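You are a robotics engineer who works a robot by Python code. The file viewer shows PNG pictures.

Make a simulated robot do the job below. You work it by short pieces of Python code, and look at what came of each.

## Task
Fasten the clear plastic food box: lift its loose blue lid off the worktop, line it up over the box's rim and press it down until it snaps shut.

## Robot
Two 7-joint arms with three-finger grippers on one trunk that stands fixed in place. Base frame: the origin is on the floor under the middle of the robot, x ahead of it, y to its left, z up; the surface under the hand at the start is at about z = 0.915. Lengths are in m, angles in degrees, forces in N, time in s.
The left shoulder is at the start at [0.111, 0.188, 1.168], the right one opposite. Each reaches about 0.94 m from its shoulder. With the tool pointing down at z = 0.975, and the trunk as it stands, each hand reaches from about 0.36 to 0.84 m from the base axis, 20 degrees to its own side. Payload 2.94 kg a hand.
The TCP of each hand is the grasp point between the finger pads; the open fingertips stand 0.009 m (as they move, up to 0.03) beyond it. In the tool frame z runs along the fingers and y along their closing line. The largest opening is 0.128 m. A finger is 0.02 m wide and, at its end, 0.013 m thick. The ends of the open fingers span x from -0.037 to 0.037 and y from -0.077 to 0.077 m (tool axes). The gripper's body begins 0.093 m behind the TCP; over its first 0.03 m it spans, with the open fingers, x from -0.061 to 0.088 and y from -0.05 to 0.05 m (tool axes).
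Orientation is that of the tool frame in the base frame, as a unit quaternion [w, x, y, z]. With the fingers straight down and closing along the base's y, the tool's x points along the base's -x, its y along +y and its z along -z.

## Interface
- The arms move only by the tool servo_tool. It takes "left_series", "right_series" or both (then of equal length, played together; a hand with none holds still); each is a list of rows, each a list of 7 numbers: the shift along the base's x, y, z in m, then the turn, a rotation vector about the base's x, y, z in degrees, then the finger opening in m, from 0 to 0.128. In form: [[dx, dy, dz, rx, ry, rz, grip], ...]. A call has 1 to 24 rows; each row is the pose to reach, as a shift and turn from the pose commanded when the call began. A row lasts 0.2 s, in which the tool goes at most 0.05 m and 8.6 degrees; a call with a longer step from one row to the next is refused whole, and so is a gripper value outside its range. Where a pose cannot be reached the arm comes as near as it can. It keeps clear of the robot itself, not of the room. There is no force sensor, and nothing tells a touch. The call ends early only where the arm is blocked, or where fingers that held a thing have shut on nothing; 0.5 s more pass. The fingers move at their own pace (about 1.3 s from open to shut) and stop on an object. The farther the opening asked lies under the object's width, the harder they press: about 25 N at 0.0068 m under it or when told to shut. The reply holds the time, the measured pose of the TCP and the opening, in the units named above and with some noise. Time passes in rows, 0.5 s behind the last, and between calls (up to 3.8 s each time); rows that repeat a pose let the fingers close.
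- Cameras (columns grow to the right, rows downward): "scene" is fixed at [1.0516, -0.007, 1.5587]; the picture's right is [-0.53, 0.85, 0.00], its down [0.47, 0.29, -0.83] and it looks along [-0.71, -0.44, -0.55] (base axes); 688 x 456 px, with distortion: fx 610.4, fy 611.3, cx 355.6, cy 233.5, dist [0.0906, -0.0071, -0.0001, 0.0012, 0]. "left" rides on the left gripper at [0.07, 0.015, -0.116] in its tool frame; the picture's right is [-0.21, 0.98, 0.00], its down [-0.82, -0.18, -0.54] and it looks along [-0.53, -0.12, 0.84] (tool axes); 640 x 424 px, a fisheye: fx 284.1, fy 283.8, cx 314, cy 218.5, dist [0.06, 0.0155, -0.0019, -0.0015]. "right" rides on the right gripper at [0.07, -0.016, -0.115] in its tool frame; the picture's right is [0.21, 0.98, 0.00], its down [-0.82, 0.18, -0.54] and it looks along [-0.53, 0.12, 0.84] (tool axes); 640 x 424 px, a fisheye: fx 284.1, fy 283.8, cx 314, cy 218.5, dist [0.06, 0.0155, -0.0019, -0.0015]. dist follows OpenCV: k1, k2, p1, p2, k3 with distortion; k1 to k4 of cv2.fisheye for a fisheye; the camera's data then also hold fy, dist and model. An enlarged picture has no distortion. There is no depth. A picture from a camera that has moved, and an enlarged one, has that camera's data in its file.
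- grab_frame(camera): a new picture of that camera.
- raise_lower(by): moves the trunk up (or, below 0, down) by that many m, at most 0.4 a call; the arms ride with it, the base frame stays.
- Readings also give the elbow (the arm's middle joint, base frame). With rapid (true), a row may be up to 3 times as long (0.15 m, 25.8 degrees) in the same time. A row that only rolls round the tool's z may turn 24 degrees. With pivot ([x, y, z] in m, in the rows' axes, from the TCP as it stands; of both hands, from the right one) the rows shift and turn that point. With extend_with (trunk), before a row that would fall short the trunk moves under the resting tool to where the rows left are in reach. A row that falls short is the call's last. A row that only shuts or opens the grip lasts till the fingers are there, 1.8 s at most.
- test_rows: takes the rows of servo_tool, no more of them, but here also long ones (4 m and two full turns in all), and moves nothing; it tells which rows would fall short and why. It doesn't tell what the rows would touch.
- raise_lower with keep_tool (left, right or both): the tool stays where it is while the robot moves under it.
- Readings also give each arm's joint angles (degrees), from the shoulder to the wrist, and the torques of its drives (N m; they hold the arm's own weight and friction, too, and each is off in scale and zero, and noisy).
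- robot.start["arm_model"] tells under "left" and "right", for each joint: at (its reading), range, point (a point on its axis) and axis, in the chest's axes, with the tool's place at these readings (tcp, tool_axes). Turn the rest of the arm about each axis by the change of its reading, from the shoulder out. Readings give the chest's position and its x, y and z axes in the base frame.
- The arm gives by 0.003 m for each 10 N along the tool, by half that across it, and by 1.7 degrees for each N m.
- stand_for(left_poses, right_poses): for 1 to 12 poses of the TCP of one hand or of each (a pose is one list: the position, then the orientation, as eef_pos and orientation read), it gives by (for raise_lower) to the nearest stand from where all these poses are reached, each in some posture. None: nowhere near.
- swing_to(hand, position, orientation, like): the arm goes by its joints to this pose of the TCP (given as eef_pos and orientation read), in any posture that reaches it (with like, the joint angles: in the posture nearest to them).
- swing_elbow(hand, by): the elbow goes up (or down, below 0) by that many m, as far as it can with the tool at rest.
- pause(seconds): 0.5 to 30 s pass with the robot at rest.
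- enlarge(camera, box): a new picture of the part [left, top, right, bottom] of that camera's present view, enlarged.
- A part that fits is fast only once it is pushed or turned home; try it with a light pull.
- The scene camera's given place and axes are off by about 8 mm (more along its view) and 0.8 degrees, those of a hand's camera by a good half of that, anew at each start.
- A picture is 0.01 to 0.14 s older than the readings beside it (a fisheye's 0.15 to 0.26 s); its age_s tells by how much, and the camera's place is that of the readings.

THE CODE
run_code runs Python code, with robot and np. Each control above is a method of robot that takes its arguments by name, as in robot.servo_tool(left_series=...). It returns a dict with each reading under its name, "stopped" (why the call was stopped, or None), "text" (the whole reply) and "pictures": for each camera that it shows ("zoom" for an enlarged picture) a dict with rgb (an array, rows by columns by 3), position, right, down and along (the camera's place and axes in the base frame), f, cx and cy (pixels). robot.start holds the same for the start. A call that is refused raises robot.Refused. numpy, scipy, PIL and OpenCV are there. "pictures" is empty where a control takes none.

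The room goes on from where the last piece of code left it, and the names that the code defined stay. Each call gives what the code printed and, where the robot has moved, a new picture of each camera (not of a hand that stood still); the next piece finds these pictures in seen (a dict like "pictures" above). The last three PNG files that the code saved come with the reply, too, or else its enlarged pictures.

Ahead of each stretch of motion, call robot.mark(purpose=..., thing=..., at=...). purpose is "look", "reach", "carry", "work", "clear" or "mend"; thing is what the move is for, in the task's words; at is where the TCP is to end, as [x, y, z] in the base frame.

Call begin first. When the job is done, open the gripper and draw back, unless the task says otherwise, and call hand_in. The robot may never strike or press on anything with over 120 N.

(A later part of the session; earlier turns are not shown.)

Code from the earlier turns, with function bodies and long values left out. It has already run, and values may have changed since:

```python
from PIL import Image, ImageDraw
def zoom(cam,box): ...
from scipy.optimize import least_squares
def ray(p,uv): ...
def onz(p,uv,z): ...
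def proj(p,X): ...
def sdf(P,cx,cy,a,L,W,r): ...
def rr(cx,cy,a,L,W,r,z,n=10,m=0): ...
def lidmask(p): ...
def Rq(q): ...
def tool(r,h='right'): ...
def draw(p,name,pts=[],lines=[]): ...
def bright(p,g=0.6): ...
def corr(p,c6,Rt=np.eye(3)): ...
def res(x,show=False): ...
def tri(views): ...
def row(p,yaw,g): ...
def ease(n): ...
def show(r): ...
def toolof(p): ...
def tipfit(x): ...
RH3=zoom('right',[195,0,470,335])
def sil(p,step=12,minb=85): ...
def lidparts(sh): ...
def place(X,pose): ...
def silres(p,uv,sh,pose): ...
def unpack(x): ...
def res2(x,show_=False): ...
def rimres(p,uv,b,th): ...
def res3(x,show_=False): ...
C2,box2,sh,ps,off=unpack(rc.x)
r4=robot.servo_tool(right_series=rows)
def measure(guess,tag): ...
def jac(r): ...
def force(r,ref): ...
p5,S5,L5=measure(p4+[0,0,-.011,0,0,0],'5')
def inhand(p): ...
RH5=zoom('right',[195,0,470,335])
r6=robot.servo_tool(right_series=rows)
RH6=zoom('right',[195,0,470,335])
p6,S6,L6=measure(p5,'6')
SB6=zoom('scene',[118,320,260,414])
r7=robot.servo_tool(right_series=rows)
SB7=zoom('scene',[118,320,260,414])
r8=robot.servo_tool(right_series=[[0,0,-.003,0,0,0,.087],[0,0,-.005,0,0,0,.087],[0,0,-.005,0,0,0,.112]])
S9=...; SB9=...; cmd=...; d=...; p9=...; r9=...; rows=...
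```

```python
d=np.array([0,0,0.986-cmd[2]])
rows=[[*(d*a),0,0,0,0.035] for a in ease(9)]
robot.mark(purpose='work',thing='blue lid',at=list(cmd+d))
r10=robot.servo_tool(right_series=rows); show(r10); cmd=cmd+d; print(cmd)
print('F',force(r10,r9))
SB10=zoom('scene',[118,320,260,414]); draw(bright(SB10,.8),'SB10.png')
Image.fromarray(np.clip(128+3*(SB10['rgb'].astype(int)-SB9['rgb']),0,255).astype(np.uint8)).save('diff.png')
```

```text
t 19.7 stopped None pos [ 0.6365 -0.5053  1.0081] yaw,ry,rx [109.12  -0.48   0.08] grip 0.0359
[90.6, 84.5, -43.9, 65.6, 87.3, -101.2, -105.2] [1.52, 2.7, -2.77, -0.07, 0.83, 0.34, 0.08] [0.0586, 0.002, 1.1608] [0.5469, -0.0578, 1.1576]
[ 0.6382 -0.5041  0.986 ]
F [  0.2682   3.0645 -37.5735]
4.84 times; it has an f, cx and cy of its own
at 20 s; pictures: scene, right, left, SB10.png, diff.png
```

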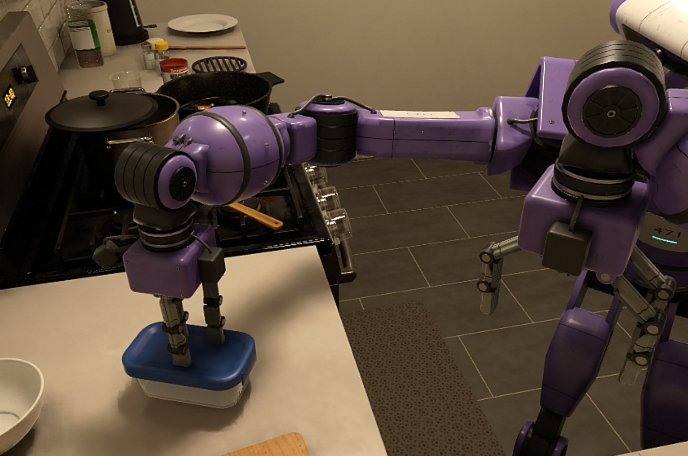

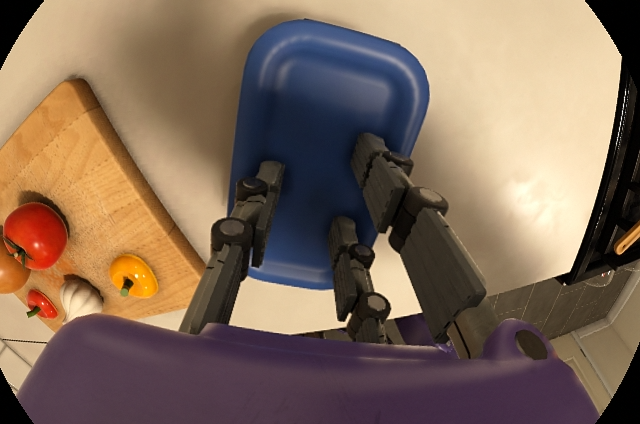

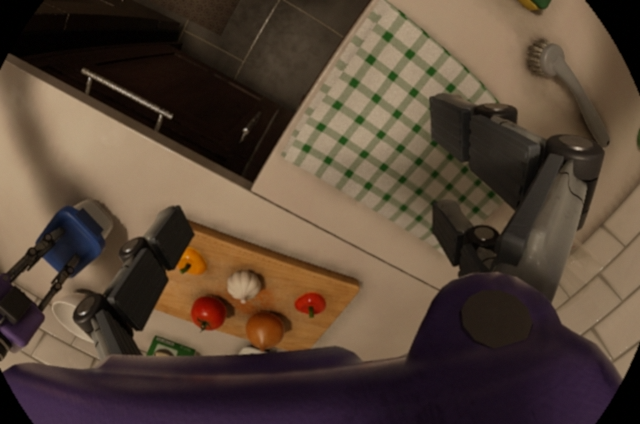

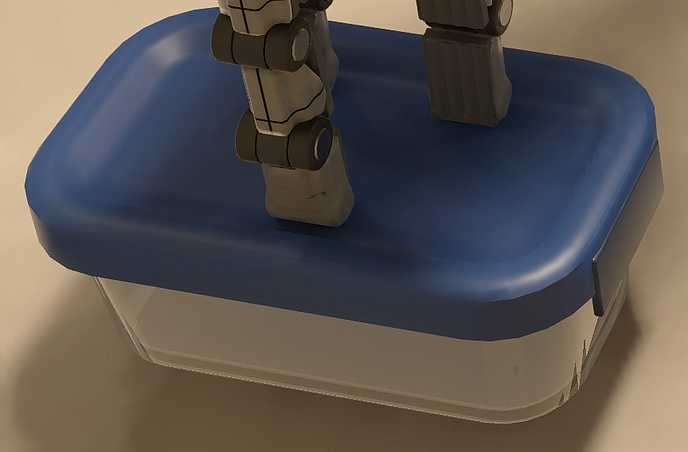

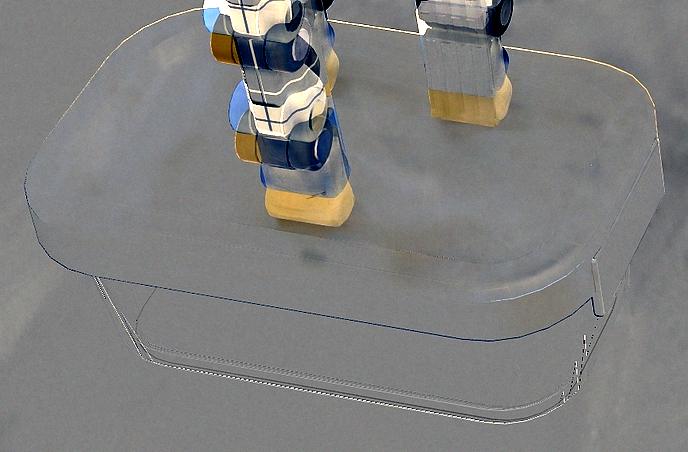

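```python
d=np.array([-0.04,-0.01,1.13-cmd[2]])
e=ease(9); exy=np.r_[0,0,0,ease(6)]
rows=[[d[0]*k,d[1]*k,d[2]*a,0,0,0,0.035+0.093*min(1,k*1.5)] for a,k in zip(e,exy)]
tt=robot.test_rows(right_series=rows)['text']; print(tt)
if 'every row is in reach' in tt:
    robot.mark(purpose='clear',thing='blue lid',at=list(cmd+d))
    r11=robot.servo_tool(right_series=rows); show(r11); cmd=cmd+d
    p11,S11,L11=measure(p9,'11')
    draw(bright(S11,.8),'S11.png');draw(bright(L11,.8),'L11.png')
```

```text
right hand would fall short: row 6, 7, 8, 9 (row 6: the arm would meet the robot's body; short by 0.017 m and 0.0 degrees; another posture of the arm reaches the last pose; with extend_with the robot looks for a place from which the rows are in reach)
at 20 s; pictures: scene
```

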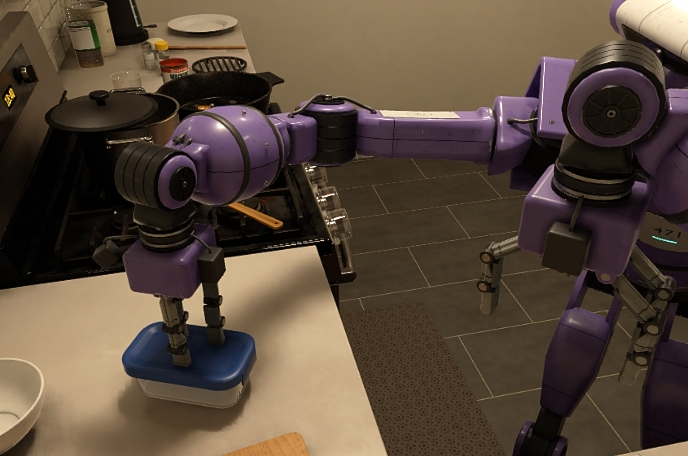

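```python
ok=None
for dx,dy,z,yaw in [(-0.04,-0.02,1.12,-30),(-0.06,-0.05,1.11,-30),(0,-0.03,1.11,-30),(0,0,1.10,0),(-0.06,-0.06,1.08,-30)]:
    d=np.array([dx,dy,z-cmd[2]])
    rows=[[d[0]*k,d[1]*k,d[2]*a,0,0,yaw*k,0.035+0.093*min(1,k*1.5)] for a,k in zip(e,exy)]
    tt=robot.test_rows(right_series=rows)['text']; print(dx,dy,z,yaw,tt)
    if 'every row is in reach' in tt: ok=rows;break
if ok:
    robot.mark(purpose='clear',thing='blue lid',at=list(cmd+d))
    r11=robot.servo_tool(right_series=ok); show(r11); cmd=cmd+d
    p11,S11,L11=measure(p9,'11')
    draw(bright(S11,.8),'S11.png');draw(bright(L11,.8),'L11.png')
```

```text
-0.04 -0.02 1.12 -30 right hand would fall short: row 6, 7, 8, 9 (row 6: the arm would meet the robot's body; short by 0.006 m and 2.0 degrees; another posture of the arm reaches the last pose; with extend_with the robot looks for a place from which the rows are in reach)
-0.06 -0.05 1.11 -30 every row is in reach
t 22.1 stopped None pos [ 0.5772 -0.555   1.1113] yaw,ry,rx [78.55 -0.07 -0.09] grip 0.1281
[95.2, 93.2, -39.3, 65.5, 88.7, -112.5, -80.3] [16.62, 14.72, 7.37, -0.38, -0.13, -0.2, -0.09] [0.0618, -0.0003, 1.1604] [0.5513, -0.0605, 1.1563]
3.83 times; it has an f, cx and cy of its own
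2.87 times; it has an f, cx and cy of its own
lid [ 0.6381 -0.5035  0.9656] [107.5012  -1.3618  -0.0692] rms 1.2218998821354565 n [123, 82] err mm [-0.1992 -1.2282]
at 22 s; pictures: scene, right, left, S11.png, L11.png
```

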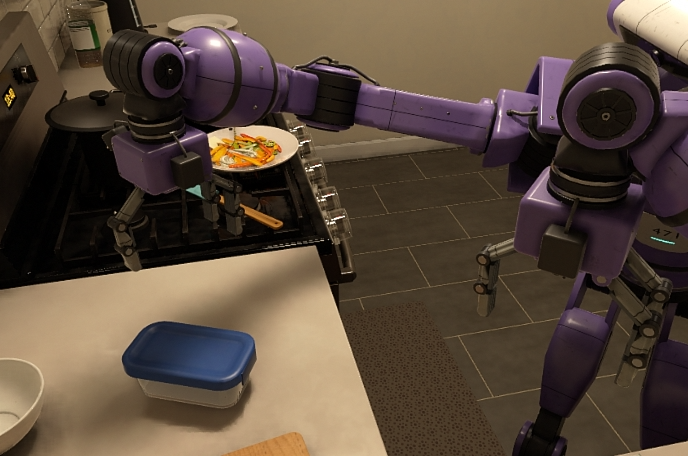

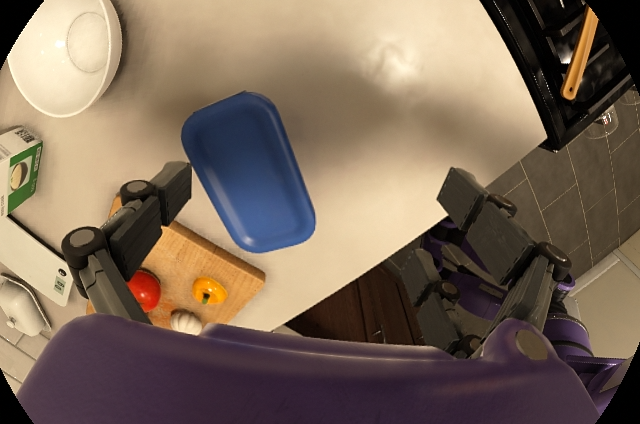

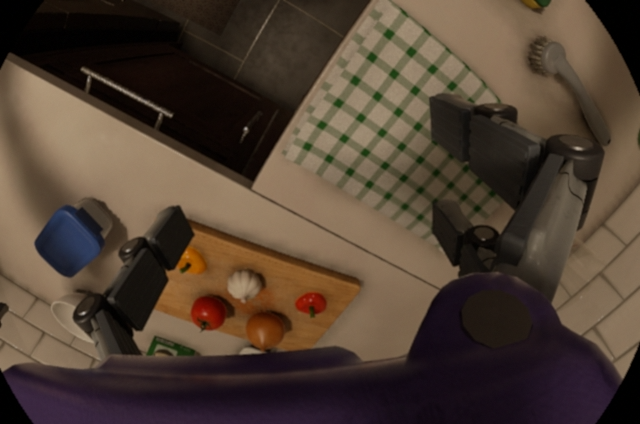

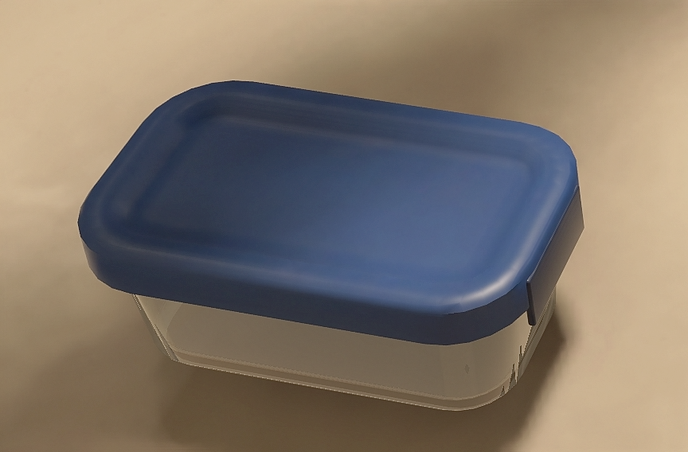

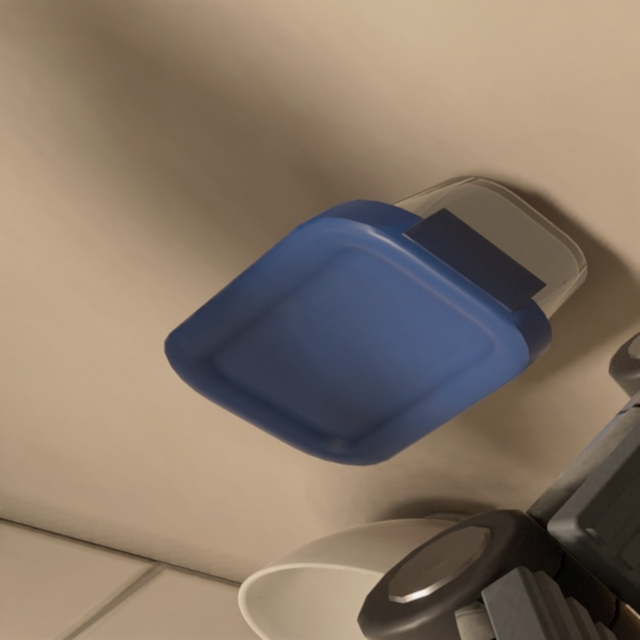

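```python
SB11=zoom('scene',[118,320,260,414])
Image.fromarray(np.clip(128+3*(SB11['rgb'].astype(int)-SB10['rgb']),0,255).astype(np.uint8)).save('diff.png')
for S in (S9,S11):
    q=corr(S,C2['S']);uv=sil(S,8,70)
    f=least_squares(lambda x:silres(q,uv,sh,x)/0.0003,p9,x_scale='jac',loss='soft_l1'); print(f.x[:3],np.degrees(f.x[3:]),f.fun.std()*.3)
```

```text
4.84 times; it has an f, cx and cy of its own
[ 0.6372 -0.5051  0.9646] [108.5611  -0.1652   0.068 ] 0.32934819378988534
[ 0.6373 -0.5052  0.9645] [108.5104  -0.1647   0.1171] 0.21749175260594258
at 22 s; pictures: diff.png
```

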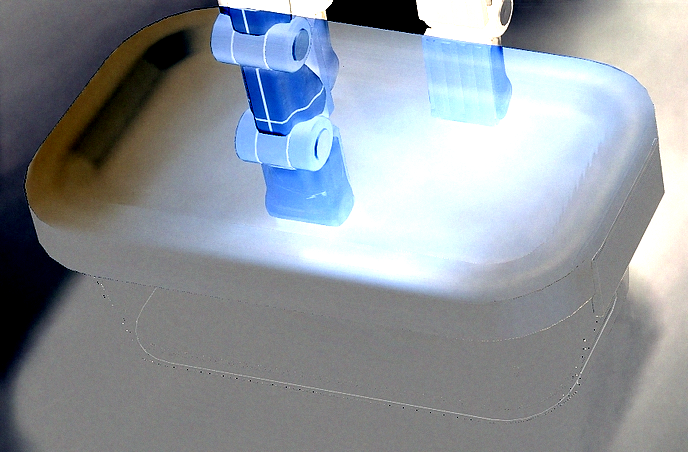

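Request:
hand_in()

```text
Handed in.
```

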